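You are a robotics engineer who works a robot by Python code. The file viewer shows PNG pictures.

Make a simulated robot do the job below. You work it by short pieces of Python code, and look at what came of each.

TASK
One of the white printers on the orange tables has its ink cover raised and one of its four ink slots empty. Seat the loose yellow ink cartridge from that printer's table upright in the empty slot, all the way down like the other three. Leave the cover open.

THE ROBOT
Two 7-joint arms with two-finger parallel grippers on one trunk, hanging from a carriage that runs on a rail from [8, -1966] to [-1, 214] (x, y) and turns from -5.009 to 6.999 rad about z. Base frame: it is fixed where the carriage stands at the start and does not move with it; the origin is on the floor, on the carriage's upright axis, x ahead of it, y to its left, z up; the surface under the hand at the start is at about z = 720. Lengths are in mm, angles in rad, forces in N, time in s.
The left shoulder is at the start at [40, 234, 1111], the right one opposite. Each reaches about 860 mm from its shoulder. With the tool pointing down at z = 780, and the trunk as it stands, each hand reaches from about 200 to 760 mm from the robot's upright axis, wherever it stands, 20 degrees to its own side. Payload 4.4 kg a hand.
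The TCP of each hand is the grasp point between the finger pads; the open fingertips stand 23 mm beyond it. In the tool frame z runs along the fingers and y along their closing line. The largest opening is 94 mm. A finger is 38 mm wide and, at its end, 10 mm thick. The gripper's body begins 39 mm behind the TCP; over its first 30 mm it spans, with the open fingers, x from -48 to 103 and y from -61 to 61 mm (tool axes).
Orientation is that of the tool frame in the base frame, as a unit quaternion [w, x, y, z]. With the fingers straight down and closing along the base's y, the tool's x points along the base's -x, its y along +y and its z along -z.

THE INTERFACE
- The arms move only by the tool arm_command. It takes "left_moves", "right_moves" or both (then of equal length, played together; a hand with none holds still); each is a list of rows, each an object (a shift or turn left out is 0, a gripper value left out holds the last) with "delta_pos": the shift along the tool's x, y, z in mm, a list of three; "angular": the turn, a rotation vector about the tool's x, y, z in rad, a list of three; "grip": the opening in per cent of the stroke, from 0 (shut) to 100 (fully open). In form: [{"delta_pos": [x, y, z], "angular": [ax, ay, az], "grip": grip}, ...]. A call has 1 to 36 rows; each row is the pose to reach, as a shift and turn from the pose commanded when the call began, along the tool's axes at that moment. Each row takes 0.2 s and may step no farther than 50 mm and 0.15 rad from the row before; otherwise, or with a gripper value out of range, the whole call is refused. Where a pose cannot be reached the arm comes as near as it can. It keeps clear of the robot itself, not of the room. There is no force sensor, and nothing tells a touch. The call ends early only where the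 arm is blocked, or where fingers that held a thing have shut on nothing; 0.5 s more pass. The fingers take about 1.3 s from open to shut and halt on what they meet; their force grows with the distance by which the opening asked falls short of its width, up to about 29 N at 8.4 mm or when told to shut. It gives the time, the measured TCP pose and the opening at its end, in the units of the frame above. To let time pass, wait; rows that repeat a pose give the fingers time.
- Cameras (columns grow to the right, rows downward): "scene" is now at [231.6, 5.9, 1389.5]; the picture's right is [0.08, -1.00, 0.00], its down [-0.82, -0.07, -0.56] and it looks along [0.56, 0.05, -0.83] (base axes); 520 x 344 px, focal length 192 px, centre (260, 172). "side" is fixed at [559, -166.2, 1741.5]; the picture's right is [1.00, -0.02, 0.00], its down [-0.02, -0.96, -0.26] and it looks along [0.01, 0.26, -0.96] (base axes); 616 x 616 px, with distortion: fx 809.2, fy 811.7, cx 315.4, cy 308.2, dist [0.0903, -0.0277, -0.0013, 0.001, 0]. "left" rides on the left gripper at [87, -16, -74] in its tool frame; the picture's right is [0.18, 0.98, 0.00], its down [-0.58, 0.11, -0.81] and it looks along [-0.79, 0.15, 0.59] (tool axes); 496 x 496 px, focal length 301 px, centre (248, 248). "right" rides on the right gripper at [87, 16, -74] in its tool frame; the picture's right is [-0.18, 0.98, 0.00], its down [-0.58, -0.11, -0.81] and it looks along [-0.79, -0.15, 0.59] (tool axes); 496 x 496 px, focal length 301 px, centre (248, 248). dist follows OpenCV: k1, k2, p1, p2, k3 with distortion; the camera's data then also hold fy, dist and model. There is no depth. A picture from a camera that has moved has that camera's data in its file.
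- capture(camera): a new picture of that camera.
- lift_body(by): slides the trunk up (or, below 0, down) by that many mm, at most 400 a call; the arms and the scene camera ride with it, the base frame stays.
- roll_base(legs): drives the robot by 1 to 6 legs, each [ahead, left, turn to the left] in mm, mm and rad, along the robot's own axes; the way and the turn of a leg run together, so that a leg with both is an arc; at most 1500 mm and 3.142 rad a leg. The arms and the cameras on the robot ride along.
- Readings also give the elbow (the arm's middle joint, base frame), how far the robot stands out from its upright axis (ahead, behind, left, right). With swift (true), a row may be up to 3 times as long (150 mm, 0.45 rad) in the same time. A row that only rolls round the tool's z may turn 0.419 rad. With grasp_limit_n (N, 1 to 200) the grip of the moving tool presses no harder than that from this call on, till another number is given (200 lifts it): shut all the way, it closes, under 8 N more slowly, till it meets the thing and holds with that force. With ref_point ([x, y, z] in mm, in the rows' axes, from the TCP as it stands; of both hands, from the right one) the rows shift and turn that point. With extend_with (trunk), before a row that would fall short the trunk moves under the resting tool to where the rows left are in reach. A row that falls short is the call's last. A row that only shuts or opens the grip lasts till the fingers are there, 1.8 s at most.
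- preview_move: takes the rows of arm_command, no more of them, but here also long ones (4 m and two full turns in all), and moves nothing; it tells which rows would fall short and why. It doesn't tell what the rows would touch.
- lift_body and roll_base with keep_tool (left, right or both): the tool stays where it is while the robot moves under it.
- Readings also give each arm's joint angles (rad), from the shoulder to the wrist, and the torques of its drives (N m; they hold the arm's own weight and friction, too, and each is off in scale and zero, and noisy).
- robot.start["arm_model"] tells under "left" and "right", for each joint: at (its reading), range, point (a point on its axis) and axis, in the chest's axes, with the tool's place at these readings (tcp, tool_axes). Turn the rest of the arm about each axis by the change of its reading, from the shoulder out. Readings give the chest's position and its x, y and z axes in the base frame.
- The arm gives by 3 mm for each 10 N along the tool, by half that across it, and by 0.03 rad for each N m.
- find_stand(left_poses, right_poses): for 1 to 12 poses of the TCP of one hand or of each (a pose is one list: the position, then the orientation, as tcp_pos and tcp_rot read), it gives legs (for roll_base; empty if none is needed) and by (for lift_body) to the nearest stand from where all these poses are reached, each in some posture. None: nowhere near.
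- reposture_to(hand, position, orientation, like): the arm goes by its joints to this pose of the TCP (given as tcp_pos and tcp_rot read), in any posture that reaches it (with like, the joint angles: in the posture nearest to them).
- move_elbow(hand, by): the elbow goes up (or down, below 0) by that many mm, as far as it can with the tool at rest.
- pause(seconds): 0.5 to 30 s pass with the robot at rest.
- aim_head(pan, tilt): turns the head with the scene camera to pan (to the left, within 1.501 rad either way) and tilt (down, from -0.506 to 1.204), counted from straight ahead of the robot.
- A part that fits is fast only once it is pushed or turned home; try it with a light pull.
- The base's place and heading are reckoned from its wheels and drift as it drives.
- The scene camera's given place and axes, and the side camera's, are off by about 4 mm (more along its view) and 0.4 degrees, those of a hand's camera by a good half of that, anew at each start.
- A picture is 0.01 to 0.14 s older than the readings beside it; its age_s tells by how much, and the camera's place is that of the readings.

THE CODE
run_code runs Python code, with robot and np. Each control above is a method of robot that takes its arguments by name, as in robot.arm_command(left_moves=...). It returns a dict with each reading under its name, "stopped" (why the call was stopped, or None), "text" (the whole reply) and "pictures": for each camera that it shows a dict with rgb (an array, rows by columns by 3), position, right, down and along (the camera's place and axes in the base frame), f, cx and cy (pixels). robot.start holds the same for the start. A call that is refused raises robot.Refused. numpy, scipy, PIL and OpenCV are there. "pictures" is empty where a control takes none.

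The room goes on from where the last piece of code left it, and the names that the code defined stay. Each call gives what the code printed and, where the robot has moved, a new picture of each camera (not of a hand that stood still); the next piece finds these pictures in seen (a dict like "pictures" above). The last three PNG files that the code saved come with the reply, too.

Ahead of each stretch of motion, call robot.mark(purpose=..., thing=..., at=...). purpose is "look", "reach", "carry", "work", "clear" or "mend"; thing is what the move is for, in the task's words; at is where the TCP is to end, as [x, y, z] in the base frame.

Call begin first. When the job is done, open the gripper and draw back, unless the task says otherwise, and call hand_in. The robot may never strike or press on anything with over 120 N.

Request:
begin()

```text
The code runs in /workdir/runs/start0.
t: 0.0
left_tcp_pos: [429.4, 243.2, 1121.5]
left_tcp_rot: [0.0, -0.001, 1.0, 0.0]
left_gripper_width: 94.1
left_joint angles: [1.625, 0.88, -1.101, 2.023, 1.845, -2.011, 1.213]
left_joint torques: [17.07, -0.98, 6.61, -2.06, -0.02, -0.12, 0.01]
left_elbow: [298.6, 502.0, 1140.7]
right_tcp_pos: [410.0, -183.1, 1193.4]
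right_tcp_rot: [0.0, 0.0, 1.0, 0.0]
right_gripper_width: 93.9
right_joint angles: [1.848, 0.724, -1.173, 1.951, -1.124, 2.011, -1.77]
right_joint torques: [14.71, -2.11, 9.04, -2.57, 0.05, -0.02, 0.13]
right_elbow: [327.2, -459.6, 1206.1]
trunk travel left (down, up): [-248.0, 522.0]
robot x, y, heading: [0.3, -2.8, -0.001]
stands out: [479.0, 94.0, 583.0, 537.0]
chest position: [0.4, 0.1, 1110.0]
chest axes: [[1.0, 0.0, 0.0], [0.0, 1.0, 0.0], [0.0, 0.0, 1.0]]
head pan, tilt: [0.082, 0.976]
at 0 s; pictures: scene, right, left, side
```

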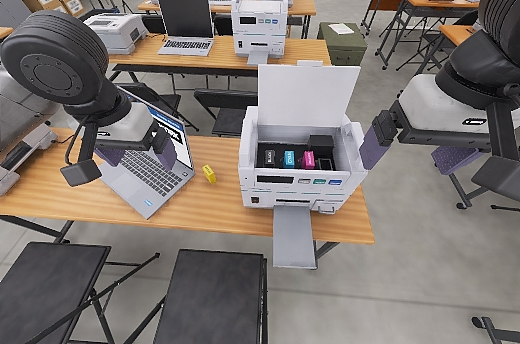

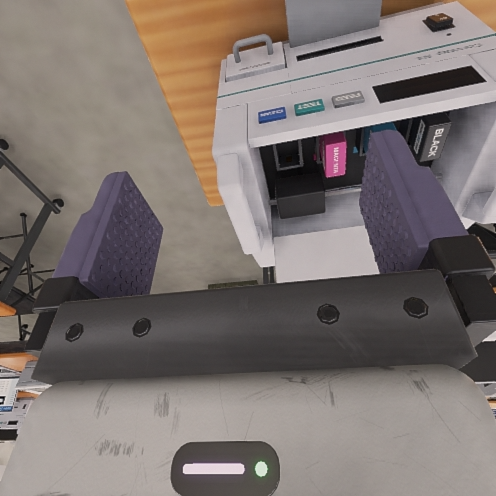

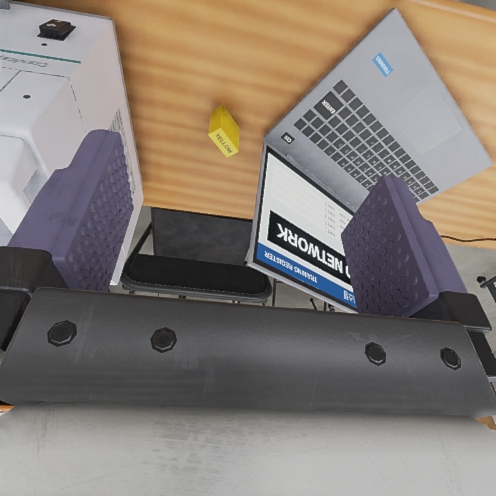

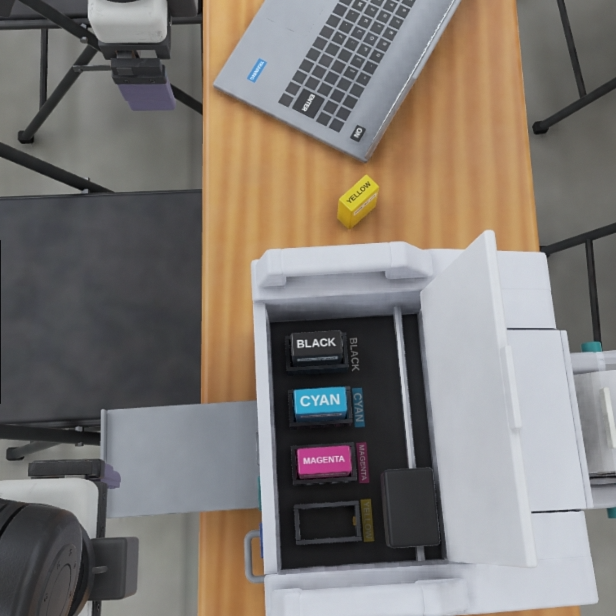

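```python
from PIL import Image
import cv2
S=robot.start
print(S.keys())
P=S['pictures']
for k,v in P.items():
    print(k,{a:(b if a!='rgb' else b.shape) for a,b in v.items()})
def crop(p,box,s,name):
    im=Image.fromarray(p['rgb'] if isinstance(p,dict) else p).crop(box)
    im=im.resize((im.width*s,im.height*s),Image.BICUBIC); im.save(name)
crop(P['side'],(320,160,400,240),10,'a.png')
crop(P['side'],(260,310,460,580),4,'b.png')
crop(P['left'],(185,90,265,170),10,'c.png')
print(S['arm_model'])
```

```text
dict_keys(['stopped', 'text', 't', 'left_tcp_pos', 'left_tcp_rot', 'left_gripper_width', 'left_joint angles', 'left_joint torques', 'left_elbow', 'right_tcp_pos', 'right_tcp_rot', 'right_gripper_width', 'right_joint angles', 'right_joint torques', 'right_elbow', 'trunk travel left (down, up)', 'robot x, y, heading', 'stands out', 'chest position', 'chest axes', 'head pan, tilt', 'pictures', 'arm_model'])
scene {'position': array([ 231.6,    5.9, 1389.5]), 'right': array([ 0.0816, -0.9967,  0.    ]), 'down': array([-0.825 , -0.0676, -0.5611]), 'along': array([ 0.5592,  0.0458, -0.8277]), 'f': 192.4, 'cx': 260.0, 'cy': 172.0, 'age_s': 0.026, 'rgb': (344, 520, 3)}
right {'position': array([ 322.5, -167.7, 1267.5]), 'right': array([1.84e-01, 9.83e-01, 6.00e-04]), 'down': array([ 0.5818, -0.1094,  0.806 ]), 'along': array([ 0.7923, -0.1479, -0.592 ]), 'f': 300.7, 'cx': 248.0, 'cy': 248.0, 'age_s': 0.022, 'rgb': (496, 496, 3)}
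left {'position': array([ 342.7,  226.9, 1197.7]), 'right': array([-0.1852,  0.9828,  0.0022]), 'down': array([0.5818, 0.1078, 0.8062]), 'along': array([ 0.792 ,  0.1506, -0.5917]), 'f': 300.7, 'cx': 248.0, 'cy': 248.0, 'age_s': 0.044, 'rgb': (496, 496, 3)}
side {'position': array([ 559. , -166.2, 1741.5]), 'right': array([ 0.9998, -0.0217,  0.    ]), 'down': array([-0.0209, -0.9646, -0.263 ]), 'along': array([ 0.0057,  0.2629, -0.9648]), 'f': 809.2, 'cx': 315.4, 'cy': 308.2, 'fy': 811.7, 'dist': array([ 0.0903, -0.0277, -0.0013,  0.001 ,  0.    ]), 'model': 'radial', 'age_s': 0.042, 'rgb': (616, 616, 3)}
{'left': {'at': [1.62403, 0.88017, -1.10043, 2.02301, 1.84429, -2.0101, 1.21283], 'range': [[-1.15192, 2.96706], [-0.40143, 2.56563], [-2.56563, 2.56563], [0.03491, 2.51327], [-2.86234, 2.86234], [-2.00713, 2.00713], [-3.00197, 3.00197]], 'point': [[40.0, 161.4, 0.0], [40.0, 234.4, 0.0], [111.5, 320.9, 3.8], [298.9, 505.3, 28.0], [359.0, 430.9, 80.0], [429.2, 243.3, 174.1], [429.2, 243.3, 119.1]], 'axis': [[0.0, -1.0, 0.0], [-0.0533, 0.0, 0.9986], [-0.6362, -0.7708, -0.0339], [0.3963, -0.2887, -0.8715], [-0.3175, 0.8476, -0.4252], [-0.9365, -0.3506, 0.0002], [0.0002, 0.0, 1.0]], 'slides': [False, False, False, False, False, False, False], 'tcp': [429.2, 243.3, 12.1], 'tool_axes': [[-1.0, -0.0003, 0.0002], [-0.0003, 1.0, 0.0], [-0.0002, 0.0, -1.0]]}, 'right': {'at': [1.84848, 0.72361, -1.17338, 1.95058, -1.12452, 2.00992, -1.77029], 'range': [[-1.15192, 2.96706], [-0.40143, 2.56563], [-2.56563, 2.56563], [0.03491, 2.51327], [-2.86234, 2.86234], [-2.00713, 2.00713], [-3.00197, 3.00197]], 'point': [[40.0, -161.4, 0.0], [40.0, -234.3, 0.0], [121.0, -308.7, 23.1], [324.9, -460.7, 93.8], [370.1, -379.5, 150.3], [409.9, -183.1, 244.4], [409.9, -183.2, 189.4]], 'axis': [[0.0, -1.0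, 0.0], [0.2742, 0.0, -0.9617], [0.7207, -0.6621, 0.2055], [-0.4993, -0.29, 0.8165], [0.1795, 0.8872, 0.4249], [-0.9801, 0.1984, -0.0003], [0.0002, -0.0004, -1.0]], 'slides': [False, False, False, False, False, False, False], 'tcp': [409.9, -183.2, 82.4], 'tool_axes': [[-1.0, 0.0002, -0.0002], [0.0002, 1.0, -0.0004], [0.0002, -0.0004, -1.0]]}}
at 0 s; pictures: a.png, b.png, c.png
```

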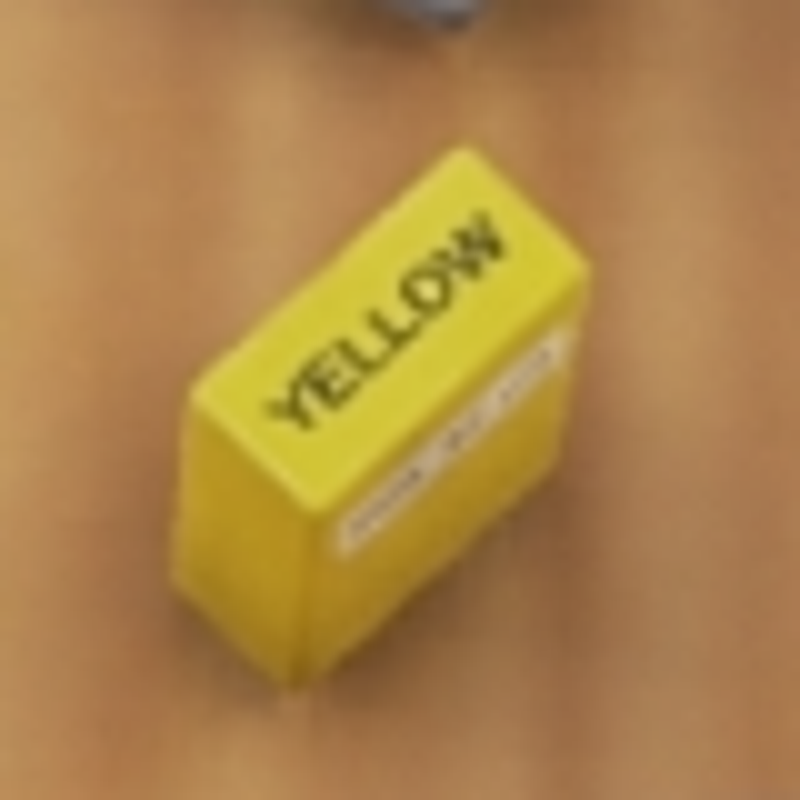

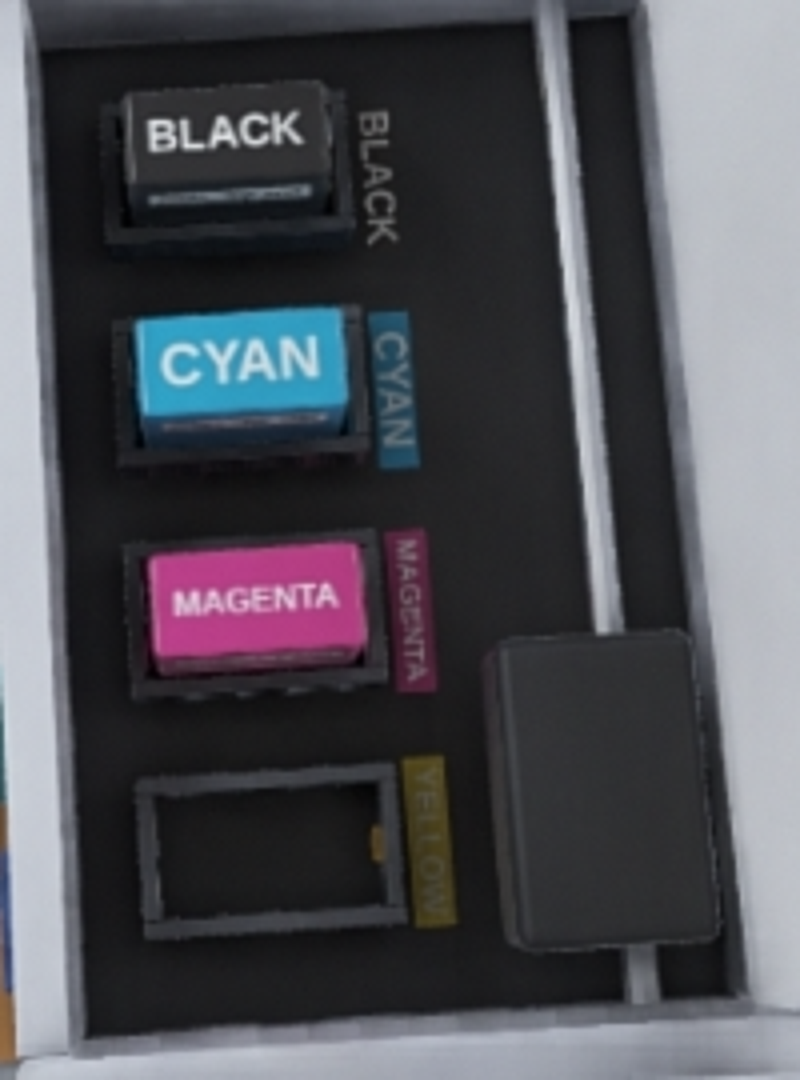

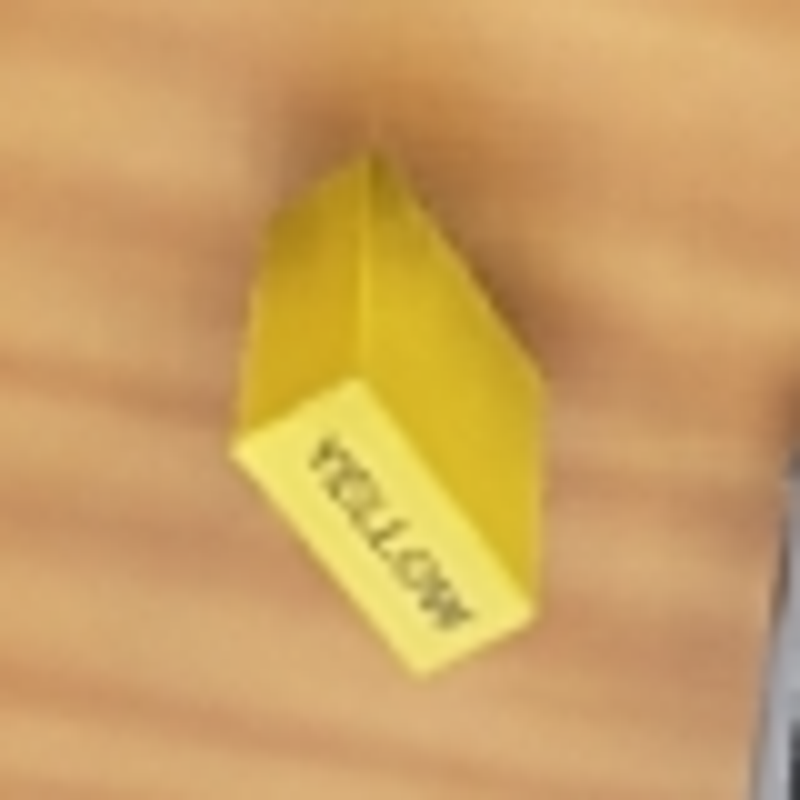

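```python
def ray(p,u,v):
    if 'dist' in p and p.get('dist') is not None:
        K=np.array([[p['f'],0,p['cx']],[0,p['fy'],p['cy']],[0,0,1]])
        x,y=cv2.undistortPoints(np.array([[[u,v]]],float),K,np.array(p['dist']))[0,0]
    else:
        x=(u-p['cx'])/p['f'];y=(v-p['cy'])/p['f']
    d=x*p['right']+y*p['down']+p['along']
    return np.array(p['position'],float),d/np.linalg.norm(d)
def onz(p,u,v,z):
    o,d=ray(p,u,v);return o+d*(z-o[2])/d[2]
def tri(obs):
    A=np.zeros((3,3));b=np.zeros(3);R=[]
    for p,u,v in obs:
        o,d=ray(p,u,v);M=np.eye(3)-np.outer(d,d);A+=M;b+=M@o;R.append((o,M))
    X=np.linalg.solve(A,b)
    return X,[round(float(np.linalg.norm(M@(X-o))),1) for o,M in R]
def proj(p,X):
    d=np.array(X,float)-p['position'];x=d@p['right']/(d@p['along']);y=d@p['down']/(d@p['along'])
    if p.get('dist') is not None:
        k1,k2,p1,p2,k3=p['dist'];r2=x*x+y*y;c=1+k1*r2+k2*r2*r2+k3*r2**3
        x,y=x*c+2*p1*x*y+p2*(r2+2*x*x),y*c+p1*(r2+2*y*y)+2*p2*x*y
        return np.array([p['f']*x+p['cx'],p['fy']*y+p['cy']])
    return np.array([p['f']*x+p['cx'],p['f']*y+p['cy']])
np.set_printoptions(precision=2,suppress=True)
# pixel centre convention : edge coordinate
s=lambda a,b:(P['side'],320+a/10-.5,160+b/10-.5)
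l=lambda a,b:(P['left'],185+a/10-.5,90+b/10-.5)
pts={'Ytop':(s(190,390),l(360,375)),'Ybot':(s(312,515),l(230,452)),'Wtop':(s(465,142),l(540,612)),'Wbot':(s(592,268),l(422,683)),'floorYtop':(s(170,580),l(372,148)),'floorYbot':(s(295,695),l(268,218))}
for k,o in pts.items(): print(k,*tri(o))
crop(P['right'],(240,100,460,240),5,'a.png')
crop(P['scene'],(190,110,380,230),6,'b.png')
```

```text
Ytop [596.8  234.51 792.54] [0.1, 0.1]
Ybot [611.57 216.68 794.56] [0.2, 0.2]
Wtop [632.55 267.21 792.37] [0.1, 0.1]
Wbot [648.21 250.01 793.19] [0.6, 0.6]
floorYtop [595.73 233.21 731.4 ] [0.1, 0.1]
floorYbot [612.09 217.88 728.29] [0.0, 0.0]
at 0 s; pictures: a.png, b.png
```

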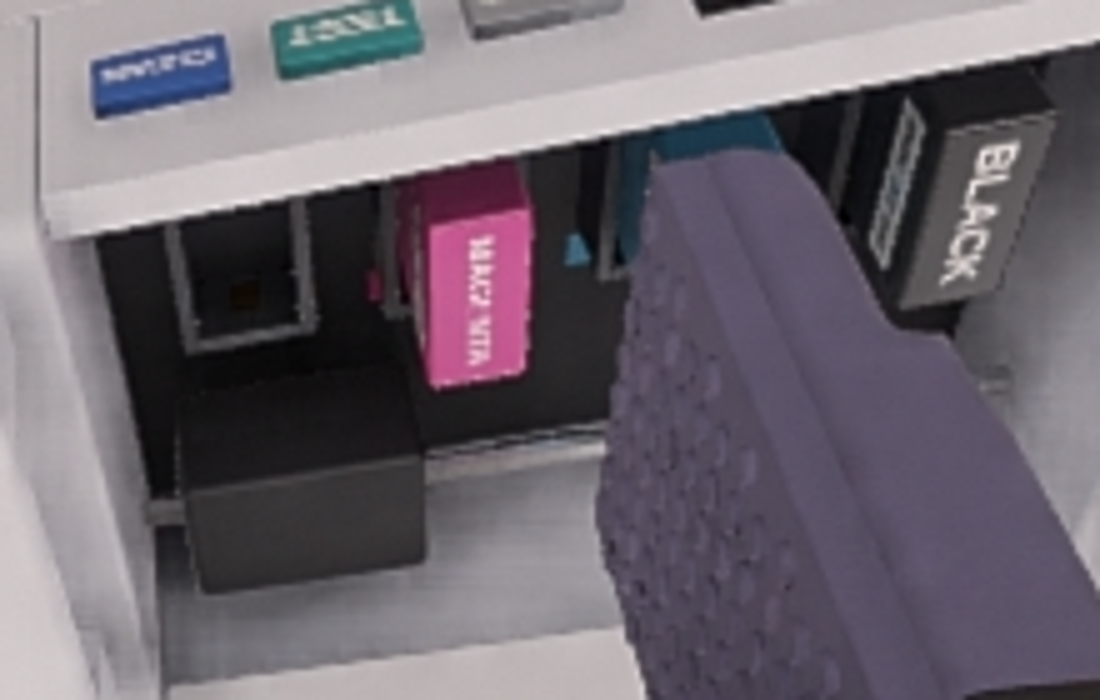

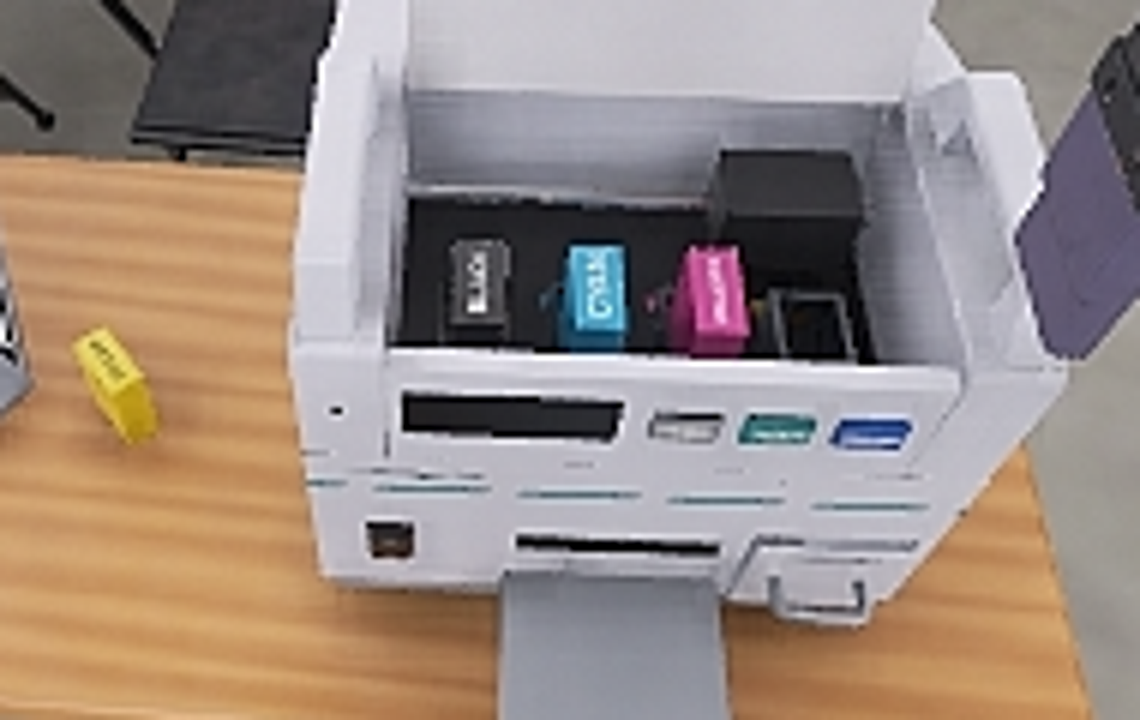

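```python
def cropg(p,box,s,name,g=1.0):
    a=p['rgb'] if isinstance(p,dict) else p
    a=(255*(a/255.)**g).astype(np.uint8)
    crop(a,box,s,name)
cropg(P['side'],(280,435,390,555),9,'a.png',.6)
cropg(P['right'],(255,120,365,200),10,'b.png',.6)
cropg(P['scene'],(280,135,360,185),12,'c.png',.6)
```

```text
at 0 s; pictures: a.png, b.png, c.png
```

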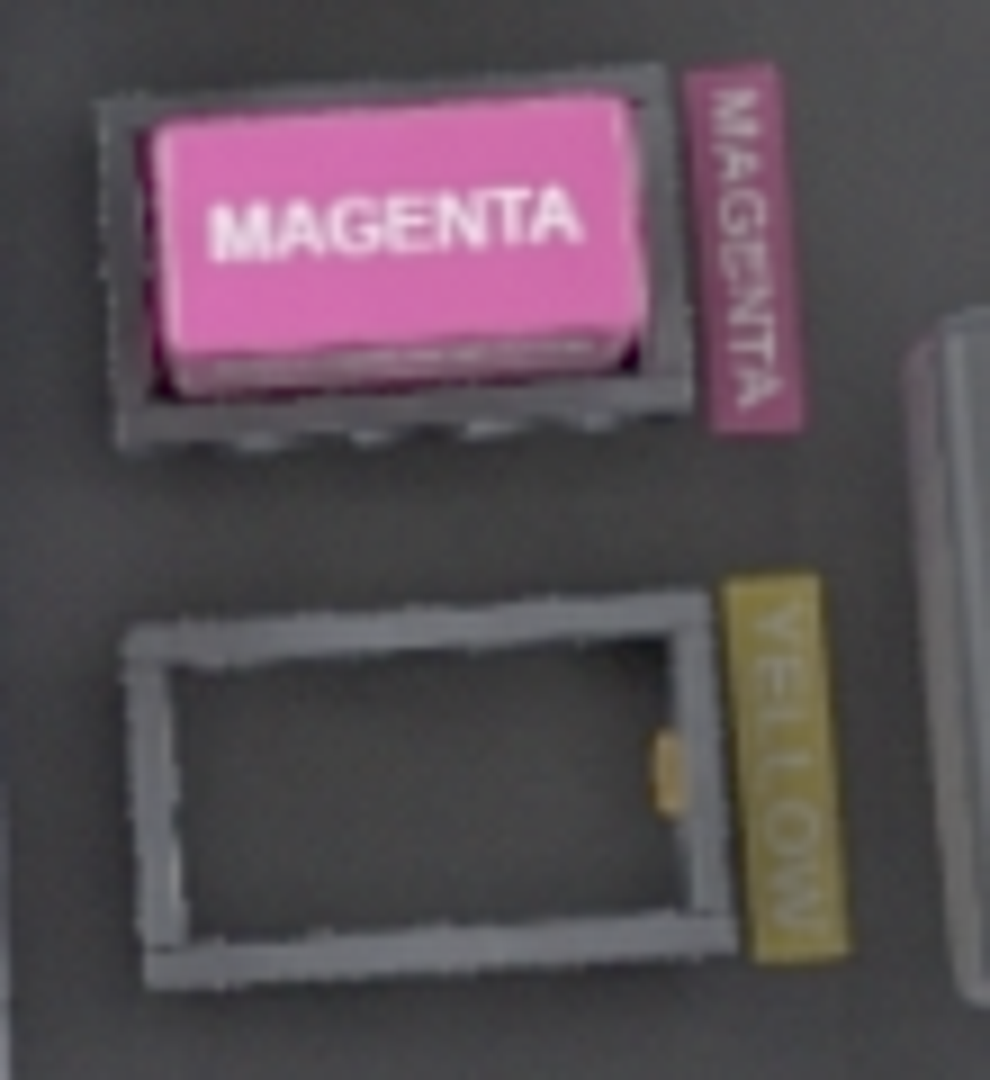

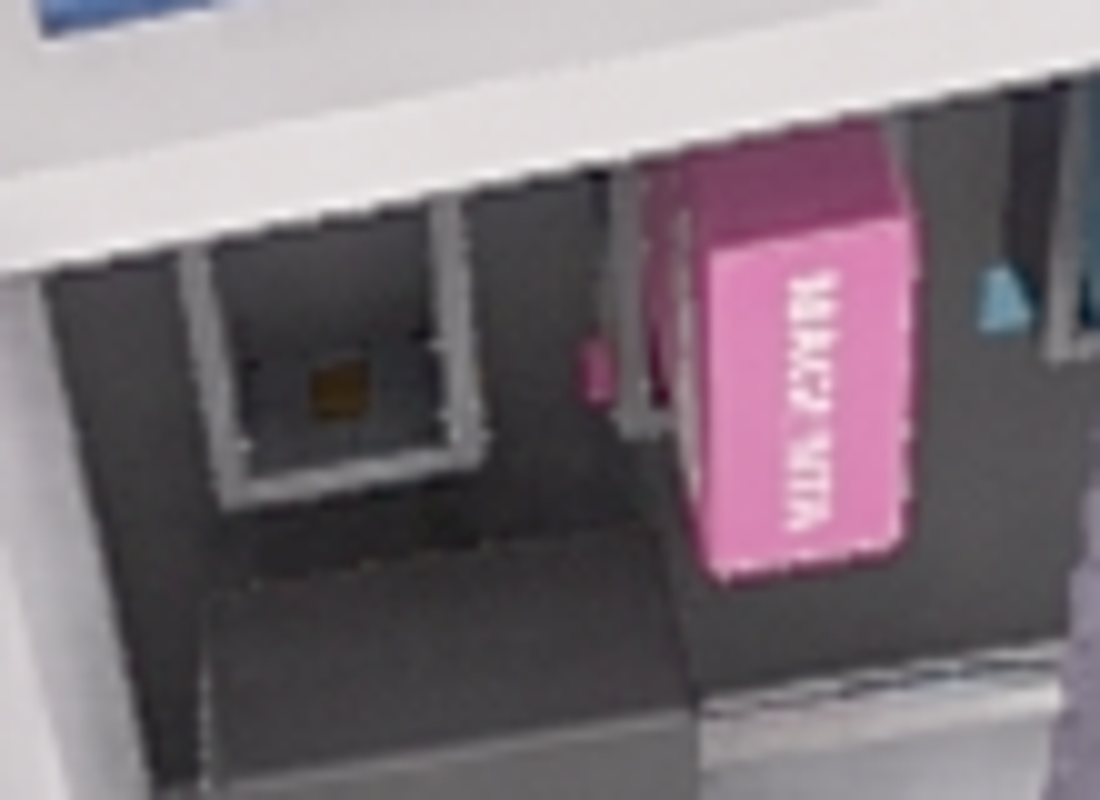

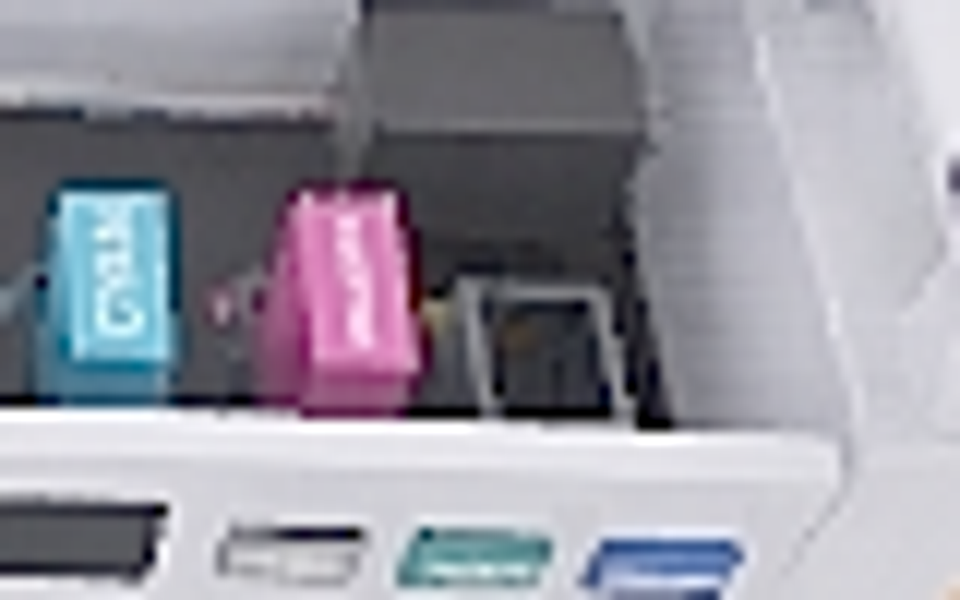

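```python
s=lambda a,b:(P['side'],280+a/9-.5,435+b/9-.5)
r=lambda a,b:(P['right'],255+a/10-.5,120+b/10-.5)
c=lambda a,b:(P['scene'],280+a/12-.5,135+b/12-.5)
pts={'mag near +y':(s(155,122),r(915,208),c(312,375)),
'mag near -y':(s(172,358),r(708,252),c(420,375)),
'mag far +y':(s(630,92),r(905,548),c(298,190)),
'mag far -y':(s(648,328),r(708,582),c(398,192)),
'slot far +y':(s(710,588),r(488,465),c(460,280)),
'slot far -y':(s(738,950),r(222,510),c(608,285)),
'contact':(s(668,773),r(340,392))}
for k,o in pts.items(): print(k,*tri(o[:2]),*tri(o))
cropg(P['side'],(235,215,565,616),3,'a.png',1)
cropg(P['right'],(200,40,496,300),4,'b.png',1)
cropg(P['scene'],(225,50,385,230),6,'c.png',1)
```

```text
mag near +y [543.26 -93.14 965.32] [1.9, 1.9] [543.91 -92.8  967.74] [1.6, 3.1, 2.7]
mag near -y [ 544.49 -116.88  965.89] [1.4, 1.4] [ 545.06 -116.58  968.69] [1.1, 2.8, 2.8]
mag far +y [593.27 -91.02 965.89] [1.8, 1.8] [593.63 -91.06 970.83] [1.6, 4.2, 4.2]
mag far -y [ 594.23 -115.42  966.03] [1.9, 1.9] [ 594.81 -115.01  970.71] [1.6, 4.4, 4.5]
slot far +y [ 601.55 -139.97  928.11] [1.5, 1.5] [ 601.97 -139.48  932.17] [1.1, 3.6, 3.7]
slot far -y [ 603.01 -177.19  927.61] [1.5, 1.5] [ 603.45 -176.46  931.86] [1.0, 3.8, 3.8]
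contact [ 596.91 -158.91  913.44] [1.6, 1.6] [ 596.91 -158.91  913.44] [1.6, 1.6]
at 0 s; pictures: a.png, b.png, c.png
```

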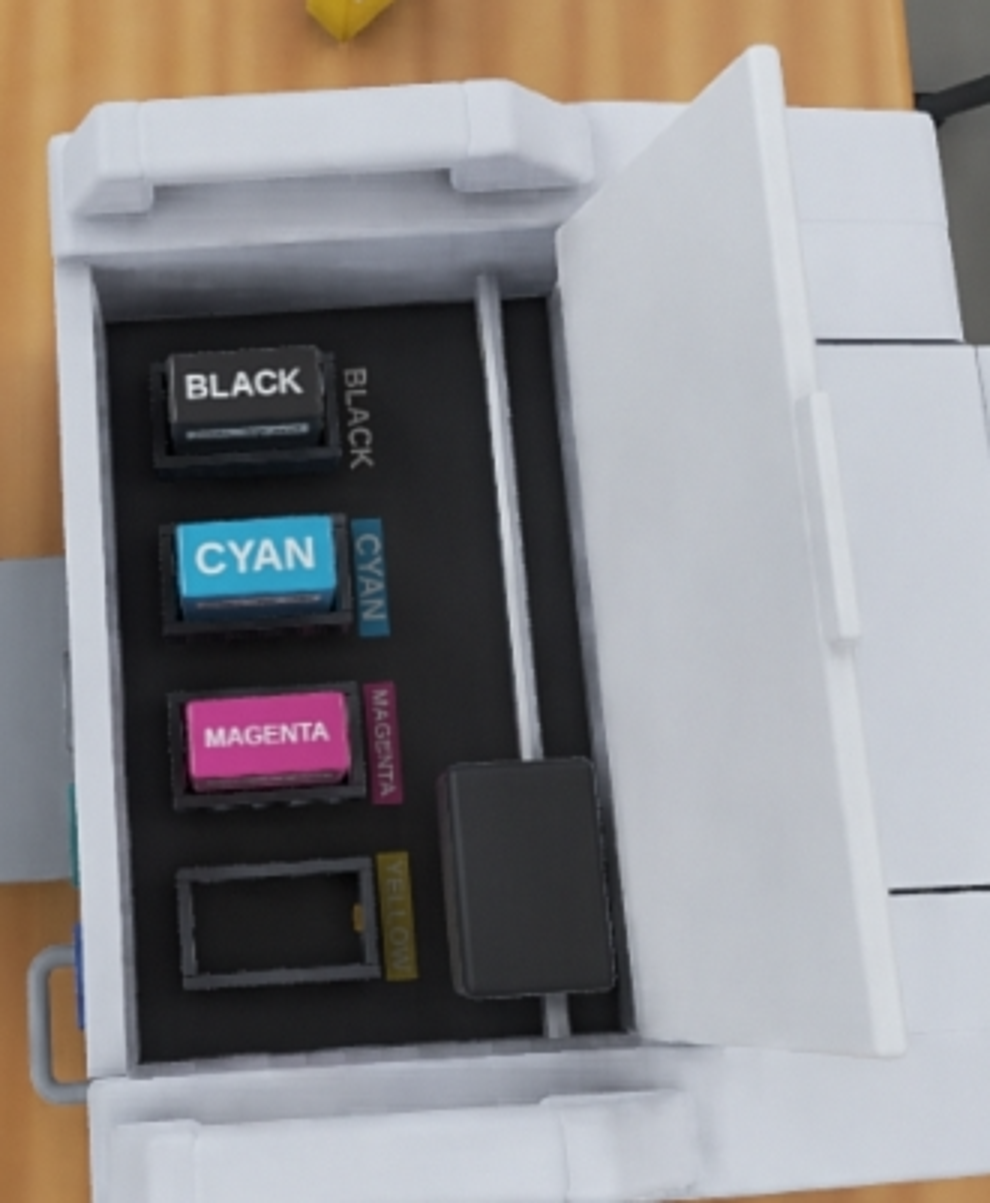

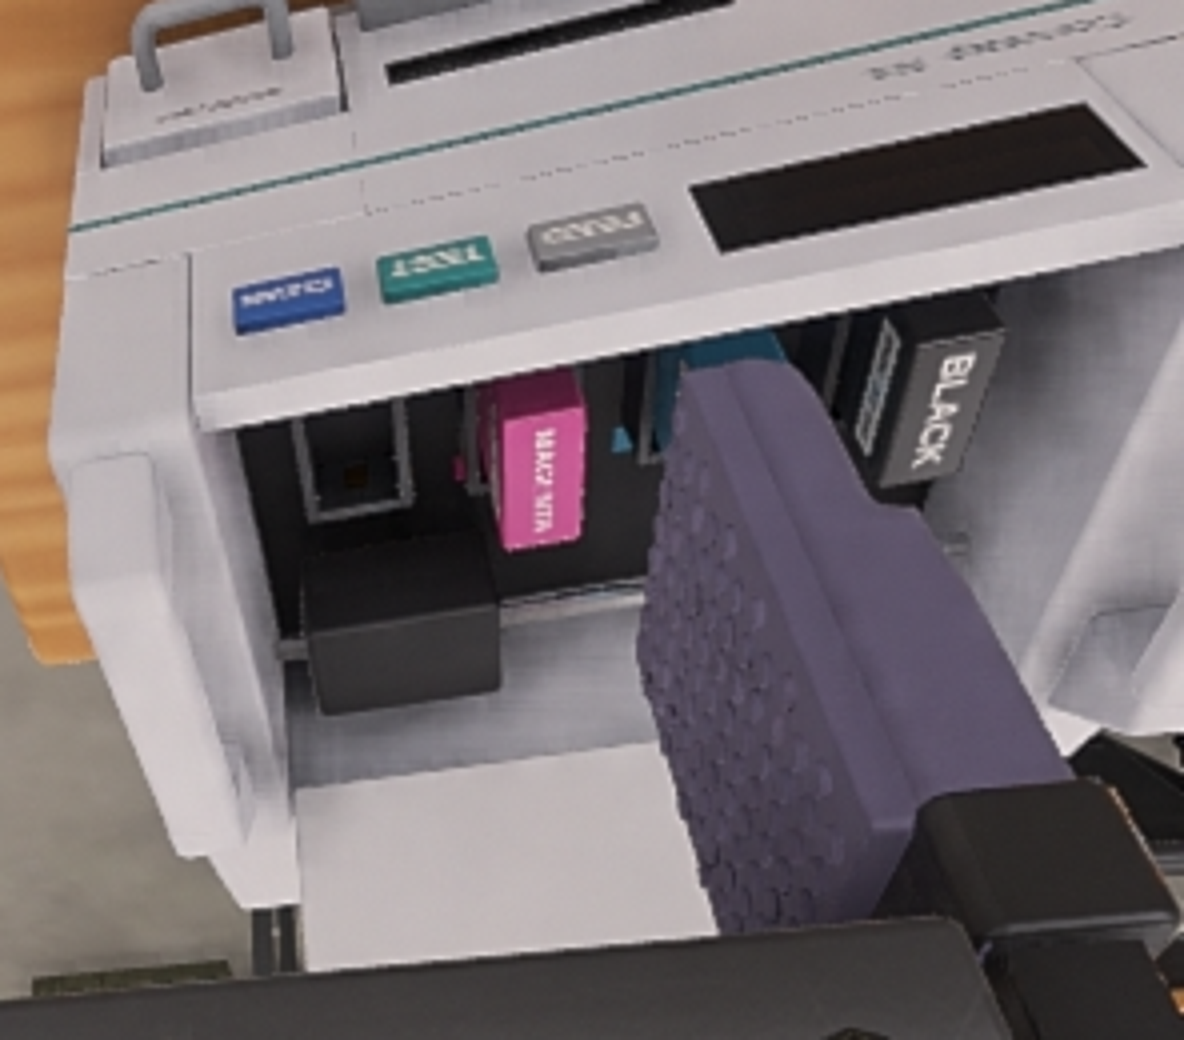

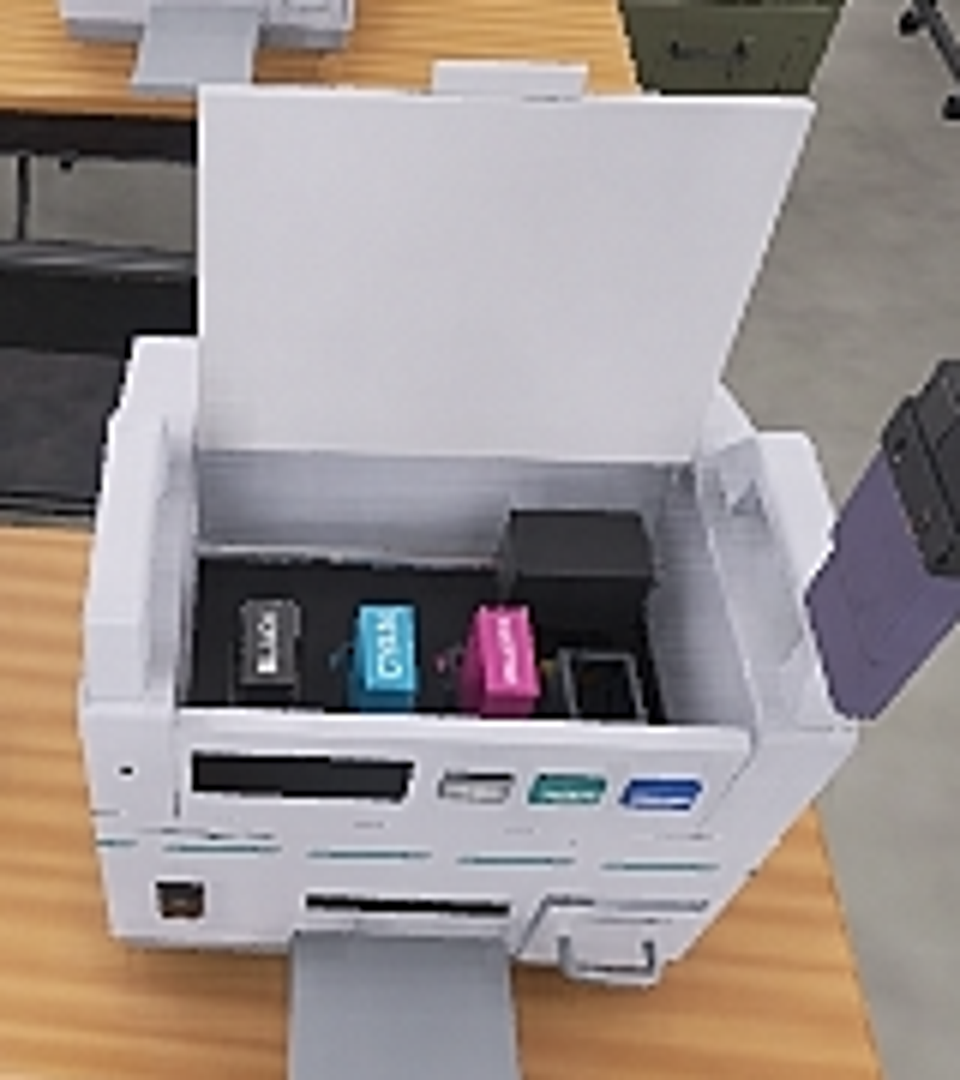

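```python
s=lambda a,b:(P['side'],235+a/3-.5,215+b/3-.5)
r=lambda a,b:(P['right'],200+a/4-.5,40+b/4-.5)
c=lambda a,b:(P['scene'],225+a/6-.5,50+b/6-.5)
pts={'front wall inner -y':(s(128,1075),r(200,432),c(748,730)),
'front wall outer -y':(s(88,1075),r(195,398)),
'back -y hinge':(s(636,1042),r(297,790),c(697,462)),
'carriage near +y':(s(452,762),r(498,600)),
'carriage far -y':(s(615,992),r(322,715),c(642,513)),
'handle -y top near inner':(s(195,1132),r(170,575)),
'handle -y top far inner':(s(562,1110),r(228,845)),
'handle -y base near inner':(s(118,1125),r(150,455)),
'cover top +y':(s(752,48),c(200,95)),
'cover top -y':(s(875,1055),c(812,105)),
'handle +y top near':(s(140,102),c(88,625)),
'handle +y top far':(s(465,82),c(115,425)),
'printer corner +y':(s(50,140),c(82,712)),
}
for k,o in pts.items(): print(k,*tri(o[:2]),*tri(o))
s=lambda a,b:(P['side'],280+a/9-.5,435+b/9-.5)
O=np.array([onz(*s(*q),928) for q in [(122,630),(710,588),(738,950),(145,992)]]);I=np.array([onz(*s(*q),928) for q in [(170,668),(668,635),(690,910),(188,945)]])
print(O,O.mean(0));print(I,I.mean(0))
# laptop
for q in [(366,160),(215,86)]: print(onz(P['side'],*q,735))
print(tri([(P['left'],246,263),(P['scene'],183,122)]),tri([(P['left'],265,140),(P['side'],366,160)]))
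```

```text
front wall inner -y [ 523.95 -202.33  977.81] [1.2, 1.2] [ 525.01 -201.23  980.79] [0.8, 3.3, 3.8]
front wall outer -y [ 512.18 -201.77  979.23] [1.0, 1.0] [ 512.18 -201.77  979.23] [1.0, 1.0]
back -y hinge [ 673.51 -194.32  990.25] [0.0, 0.0] [ 672.92 -194.25  995.42] [0.2, 3.7, 3.8]
carriage near +y [ 627.07 -113.76  953.13] [2.8, 2.8] [ 627.07 -113.76  953.13] [2.8, 2.8]
carriage far -y [ 673.46 -181.93  955.  ] [0.9, 0.9] [ 673.82 -181.07  958.81] [0.9, 3.5, 4.1]
handle -y top near inner [ 544.35 -215.46 1011.5 ] [0.4, 0.4] [ 544.35 -215.46 1011.5 ] [0.4, 0.4]
handle -y top far inner [ 645.21 -213.12 1032.62] [3.2, 3.2] [ 645.21 -213.12 1032.62] [3.2, 3.2]
handle -y base near inner [ 521.34 -215.6   988.37] [1.4, 1.4] [ 521.34 -215.6   988.37] [1.4, 1.4]
cover top +y [ 693.61   50.44 1155.21] [1.7, 1.7] [ 693.61   50.44 1155.21] [1.7, 1.7]
cover top -y [ 702.74 -190.25 1155.53] [1.4, 1.4] [ 702.74 -190.25 1155.53] [1.4, 1.4]
handle +y top near [ 531.84   85.24 1021.62] [3.2, 3.2] [ 531.84   85.24 1021.62] [3.2, 3.2]
handle +y top far [ 632.18   84.47 1039.87] [1.8, 1.8] [ 632.18   84.47 1039.87] [1.8, 1.8]
printer corner +y [502.32  83.25 999.69] [0.9, 0.9] [502.32  83.25 999.69] [0.9, 0.9]
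[[ 537.74 -141.51  928.  ]
 [ 601.47 -138.46  928.  ]
 [ 603.03 -175.68  928.  ]
 [ 539.68 -178.63  928.  ]] [ 570.48 -158.57  928.  ]
[[ 542.86 -145.57  928.  ]
 [ 596.75 -143.27  928.  ]
 [ 598.06 -171.53  928.  ]
 [ 544.34 -173.98  928.  ]] [ 570.5  -158.59  928.  ]
[637.74 313.39 735.  ]
[433.11 427.9  735.  ]
(array([687.6 , 290.14, 968.02]), [1.5, 1.5]) (array([638.  , 312.06, 741.46]), [1.7, 1.7])
at 0 s; pictures: none, as the robot has not moved
```

```python
from scipy.spatial.transform import Rotation as Rot
def q2R(q): return Rot.from_quat([q[1],q[2],q[3],q[0]]).as_matrix()
def R2q(R):
    q=Rot.from_matrix(R).as_quat();return [float(q[3]),float(q[0]),float(q[1]),float(q[2])]
def toolcam(p,pos,q):
    R=q2R(q);d=dict(p);d['position']=R.T@(p['position']-np.array(pos))
    for k in('right','down','along'): d[k]=R.T@p[k]
    return d
LT=toolcam(P['left'],S['left_tcp_pos'],S['left_tcp_rot']);RT=toolcam(P['right'],S['right_tcp_pos'],S['right_tcp_rot'])
print(LT['position'],RT['position'])
cropg(P['left'],(0,110,496,440),3,'a.png',.6)
cropg(P['scene'],(0,0,200,200),6,'b.png',.6)
a=np.vstack([P['side']['rgb'][0:130,0:220],P['side']['rgb'][440:616,0:220]])
cropg(a,(0,0,220,306),4,'c.png',.6)
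```

```text
[ 86.73 -16.13 -76.2 ] [ 87.5  15.4 -74.1]
at 0 s; pictures: a.png, b.png, c.png
```

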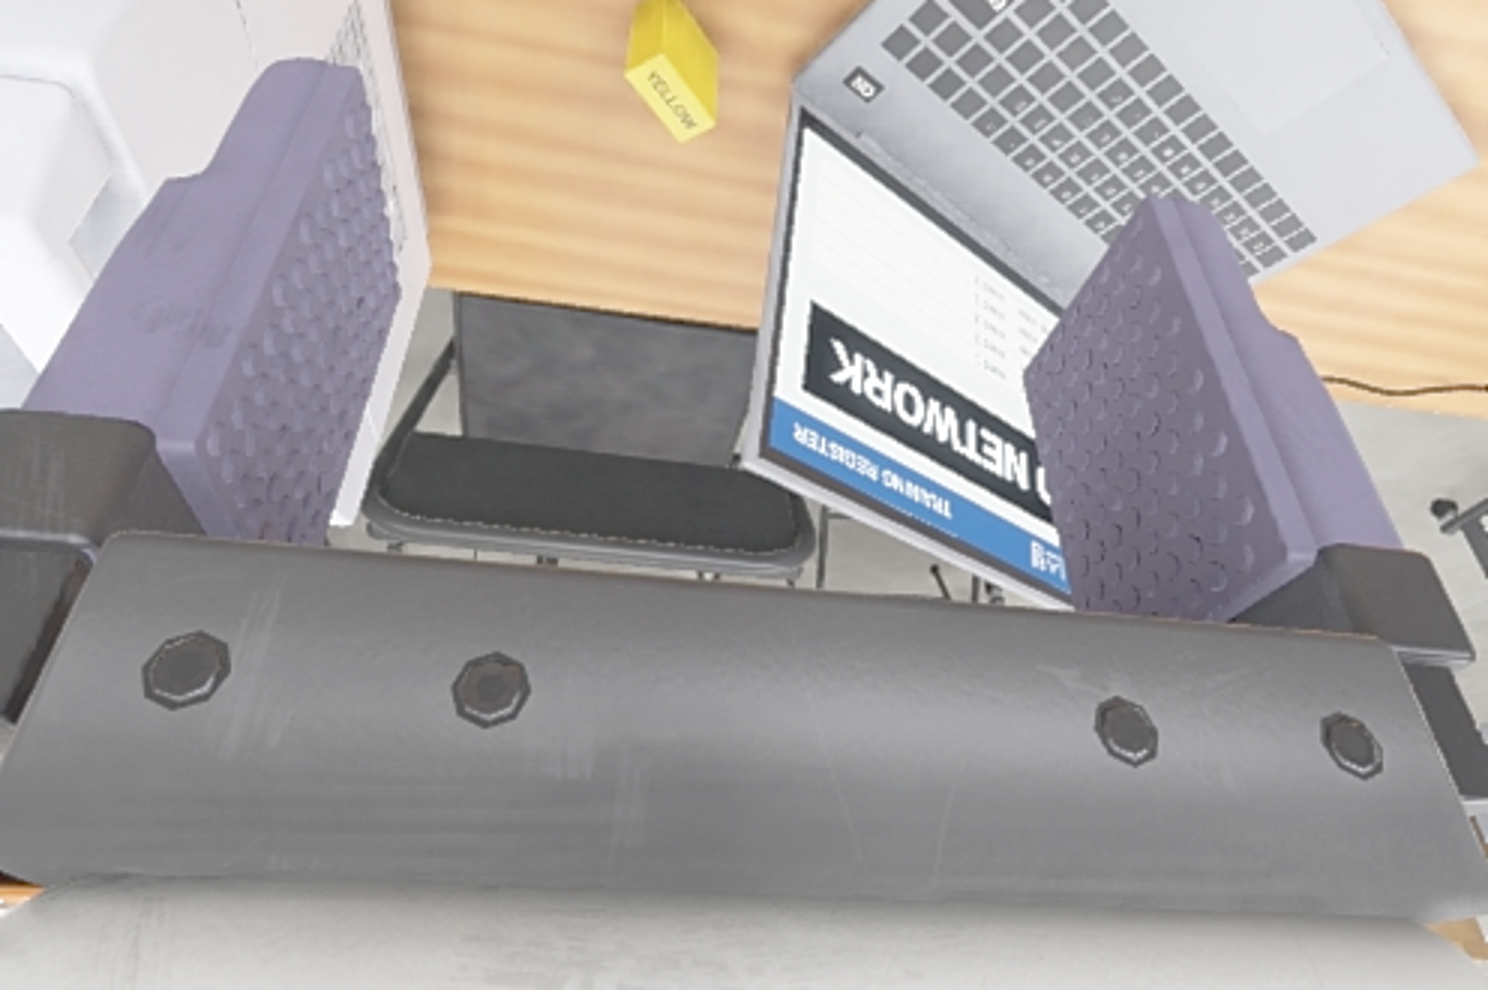

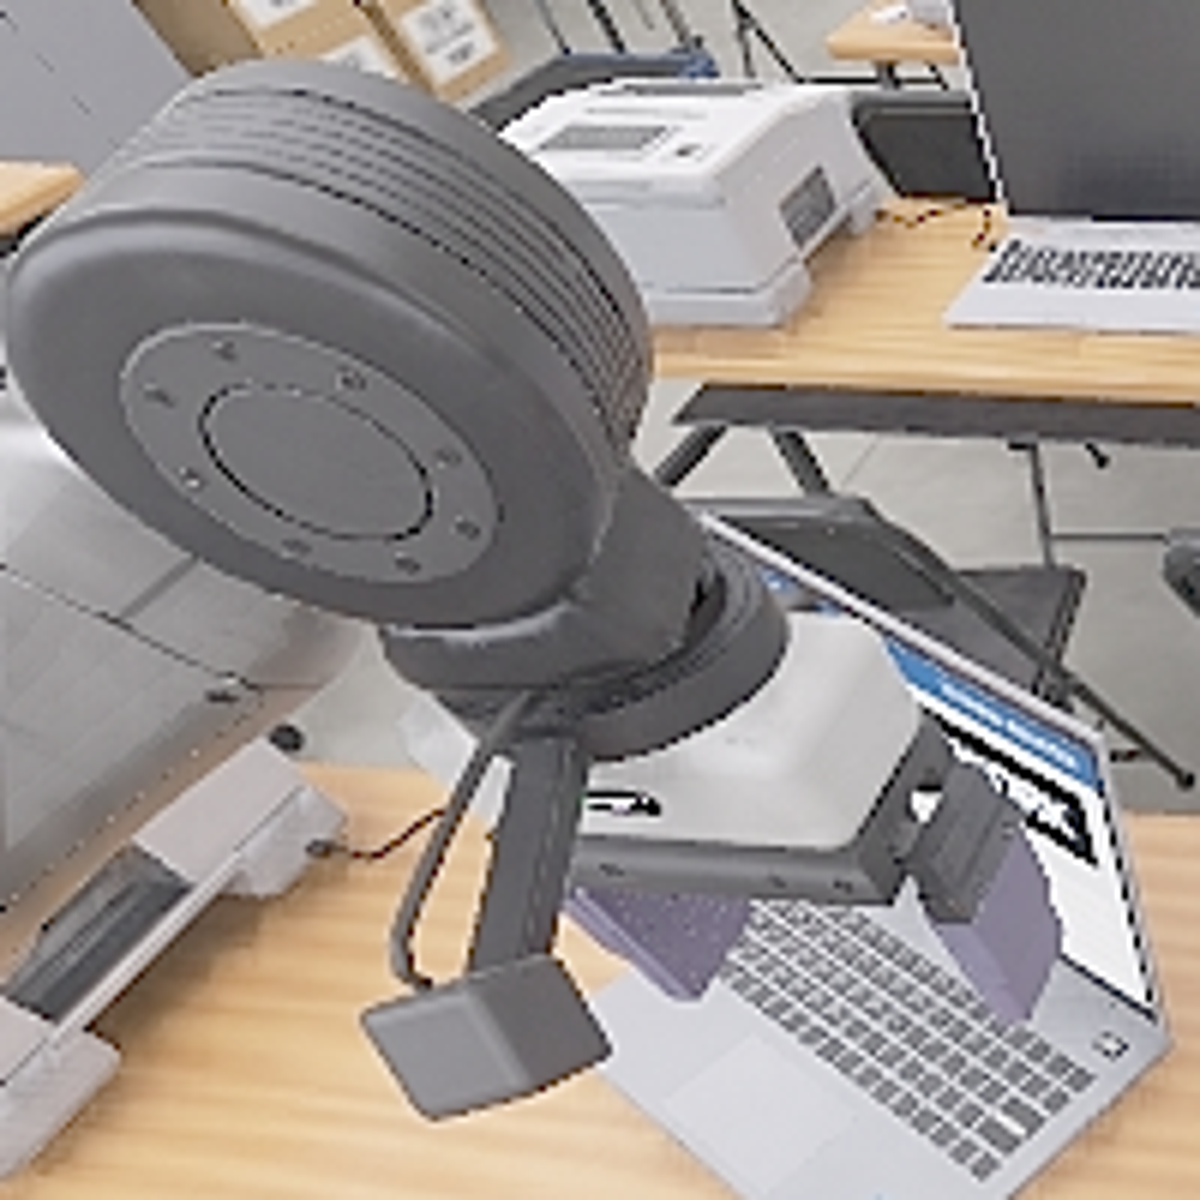

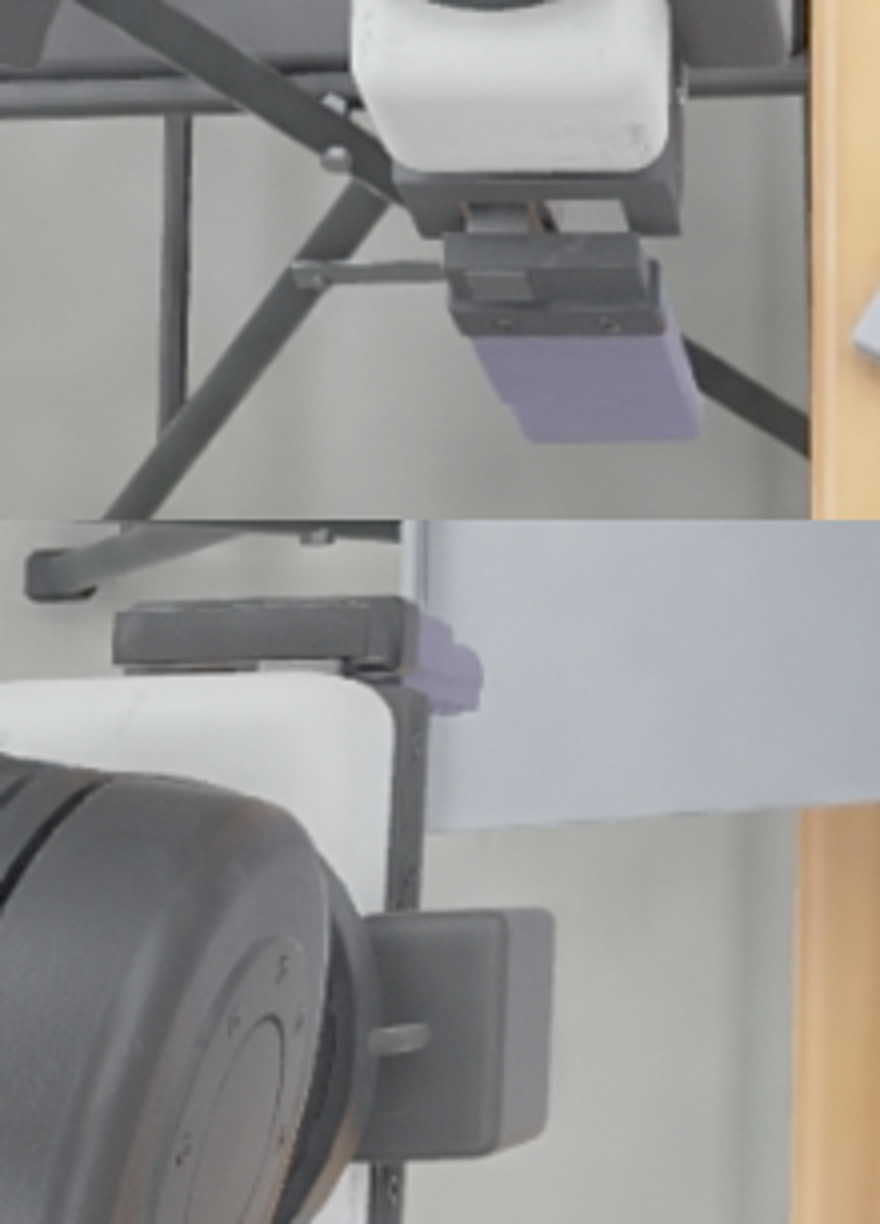

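```python
def onax(p,u,v,ax,val):
    o,d=ray(p,u,v);return o+d*(val-o[ax])/d[ax]
LT['position']=np.array([87,-16,-74.])
l=lambda a,b:(LT,a/3-.5,110+b/3-.5)
print('finger side x=19')
for q in [(358,68),(280,62),(205,172),(165,180),(25,408),(195,455),(1150,200),(1210,215),(1295,338),(1400,545),(1290,560),(1430,555),(1475,655)]: print(q,onax(*l(*q),0,19))
print('rail')
for x in (25,27,29):
    print([onax(*l(*q),0,x) for q in [(108,535),(1392,642),(0,865),(1487,880)]])
print('side: white body', onz(P['side'],80,440+(675-520)/4,1193.4+62),onz(P['side'],80,440+(600-520)/4,1193.4+40))
def Rdown(yaw): return Rot.from_euler('z',yaw).as_matrix()@np.diag([-1.,1,-1])
print(robot.find_stand(left_poses=[[622,242,795]+R2q(Rdown(np.radians(42.4))),[622,242,1100]+R2q(Rdown(np.radians(42.4)))]))
print(robot.find_stand(left_poses=[[570,-158,970]+R2q(Rdown(np.radians(2.7))),[570,-158,1120]+R2q(Rdown(np.radians(2.7)))]))
```

```text
finger side x=19
(358, 68) [ 19.   -49.05  20.96]
(280, 62) [ 19.  -57.3  19.8]
(205, 172) [ 19.   -58.79  -0.01]
(165, 180) [ 19.   -61.87  -1.94]
(25, 408) [ 19.  -62.4 -30.3]
(195, 455) [ 19.   -48.65 -33.2 ]
(1150, 200) [19.   51.2  19.27]
(1210, 215) [19.   59.53 18.06]
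(1295, 338) [19.   63.65 -2.88]
(1400, 545) [ 19.    64.33 -30.58]
(1290, 560) [ 19.    50.65 -33.53]
(1430, 555) [ 19.    67.39 -31.43]
(1475, 655) [ 19.    66.79 -42.  ]
rail
[array([ 25.  , -49.  , -43.81]), array([ 25.  ,  51.63, -44.22]), array([ 25.  , -46.67, -64.36]), array([ 25.  ,  50.66, -62.49])]
[array([ 27.  , -47.93, -44.78]), array([ 27.  ,  49.45, -45.18]), array([ 27.  , -45.68, -64.67]), array([ 27.  ,  48.51, -62.86])]
[array([ 29.  , -46.87, -45.75]), array([ 29.  ,  47.27, -46.14]), array([ 29.  , -44.69, -64.98]), array([ 29.  ,  46.36, -63.23])]
side: white body [ 422.27 -133.64 1255.4 ] [ 415.38 -120.95 1233.4 ]
{'stopped': None, 'text': 'legs: [[0.0, 0.0, -0.262]]\nby: 0.0', 'legs': [[0.0, 0.0, -0.262]], 'by': 0.0, 'pictures': {}}
{'stopped': None, 'text': 'legs: [[0.0, 0.0, -0.524]]\nby: 0.0', 'legs': [[0.0, 0.0, -0.524]], 'by': 0.0, 'pictures': {}}
at 0 s; pictures: scene, side
```

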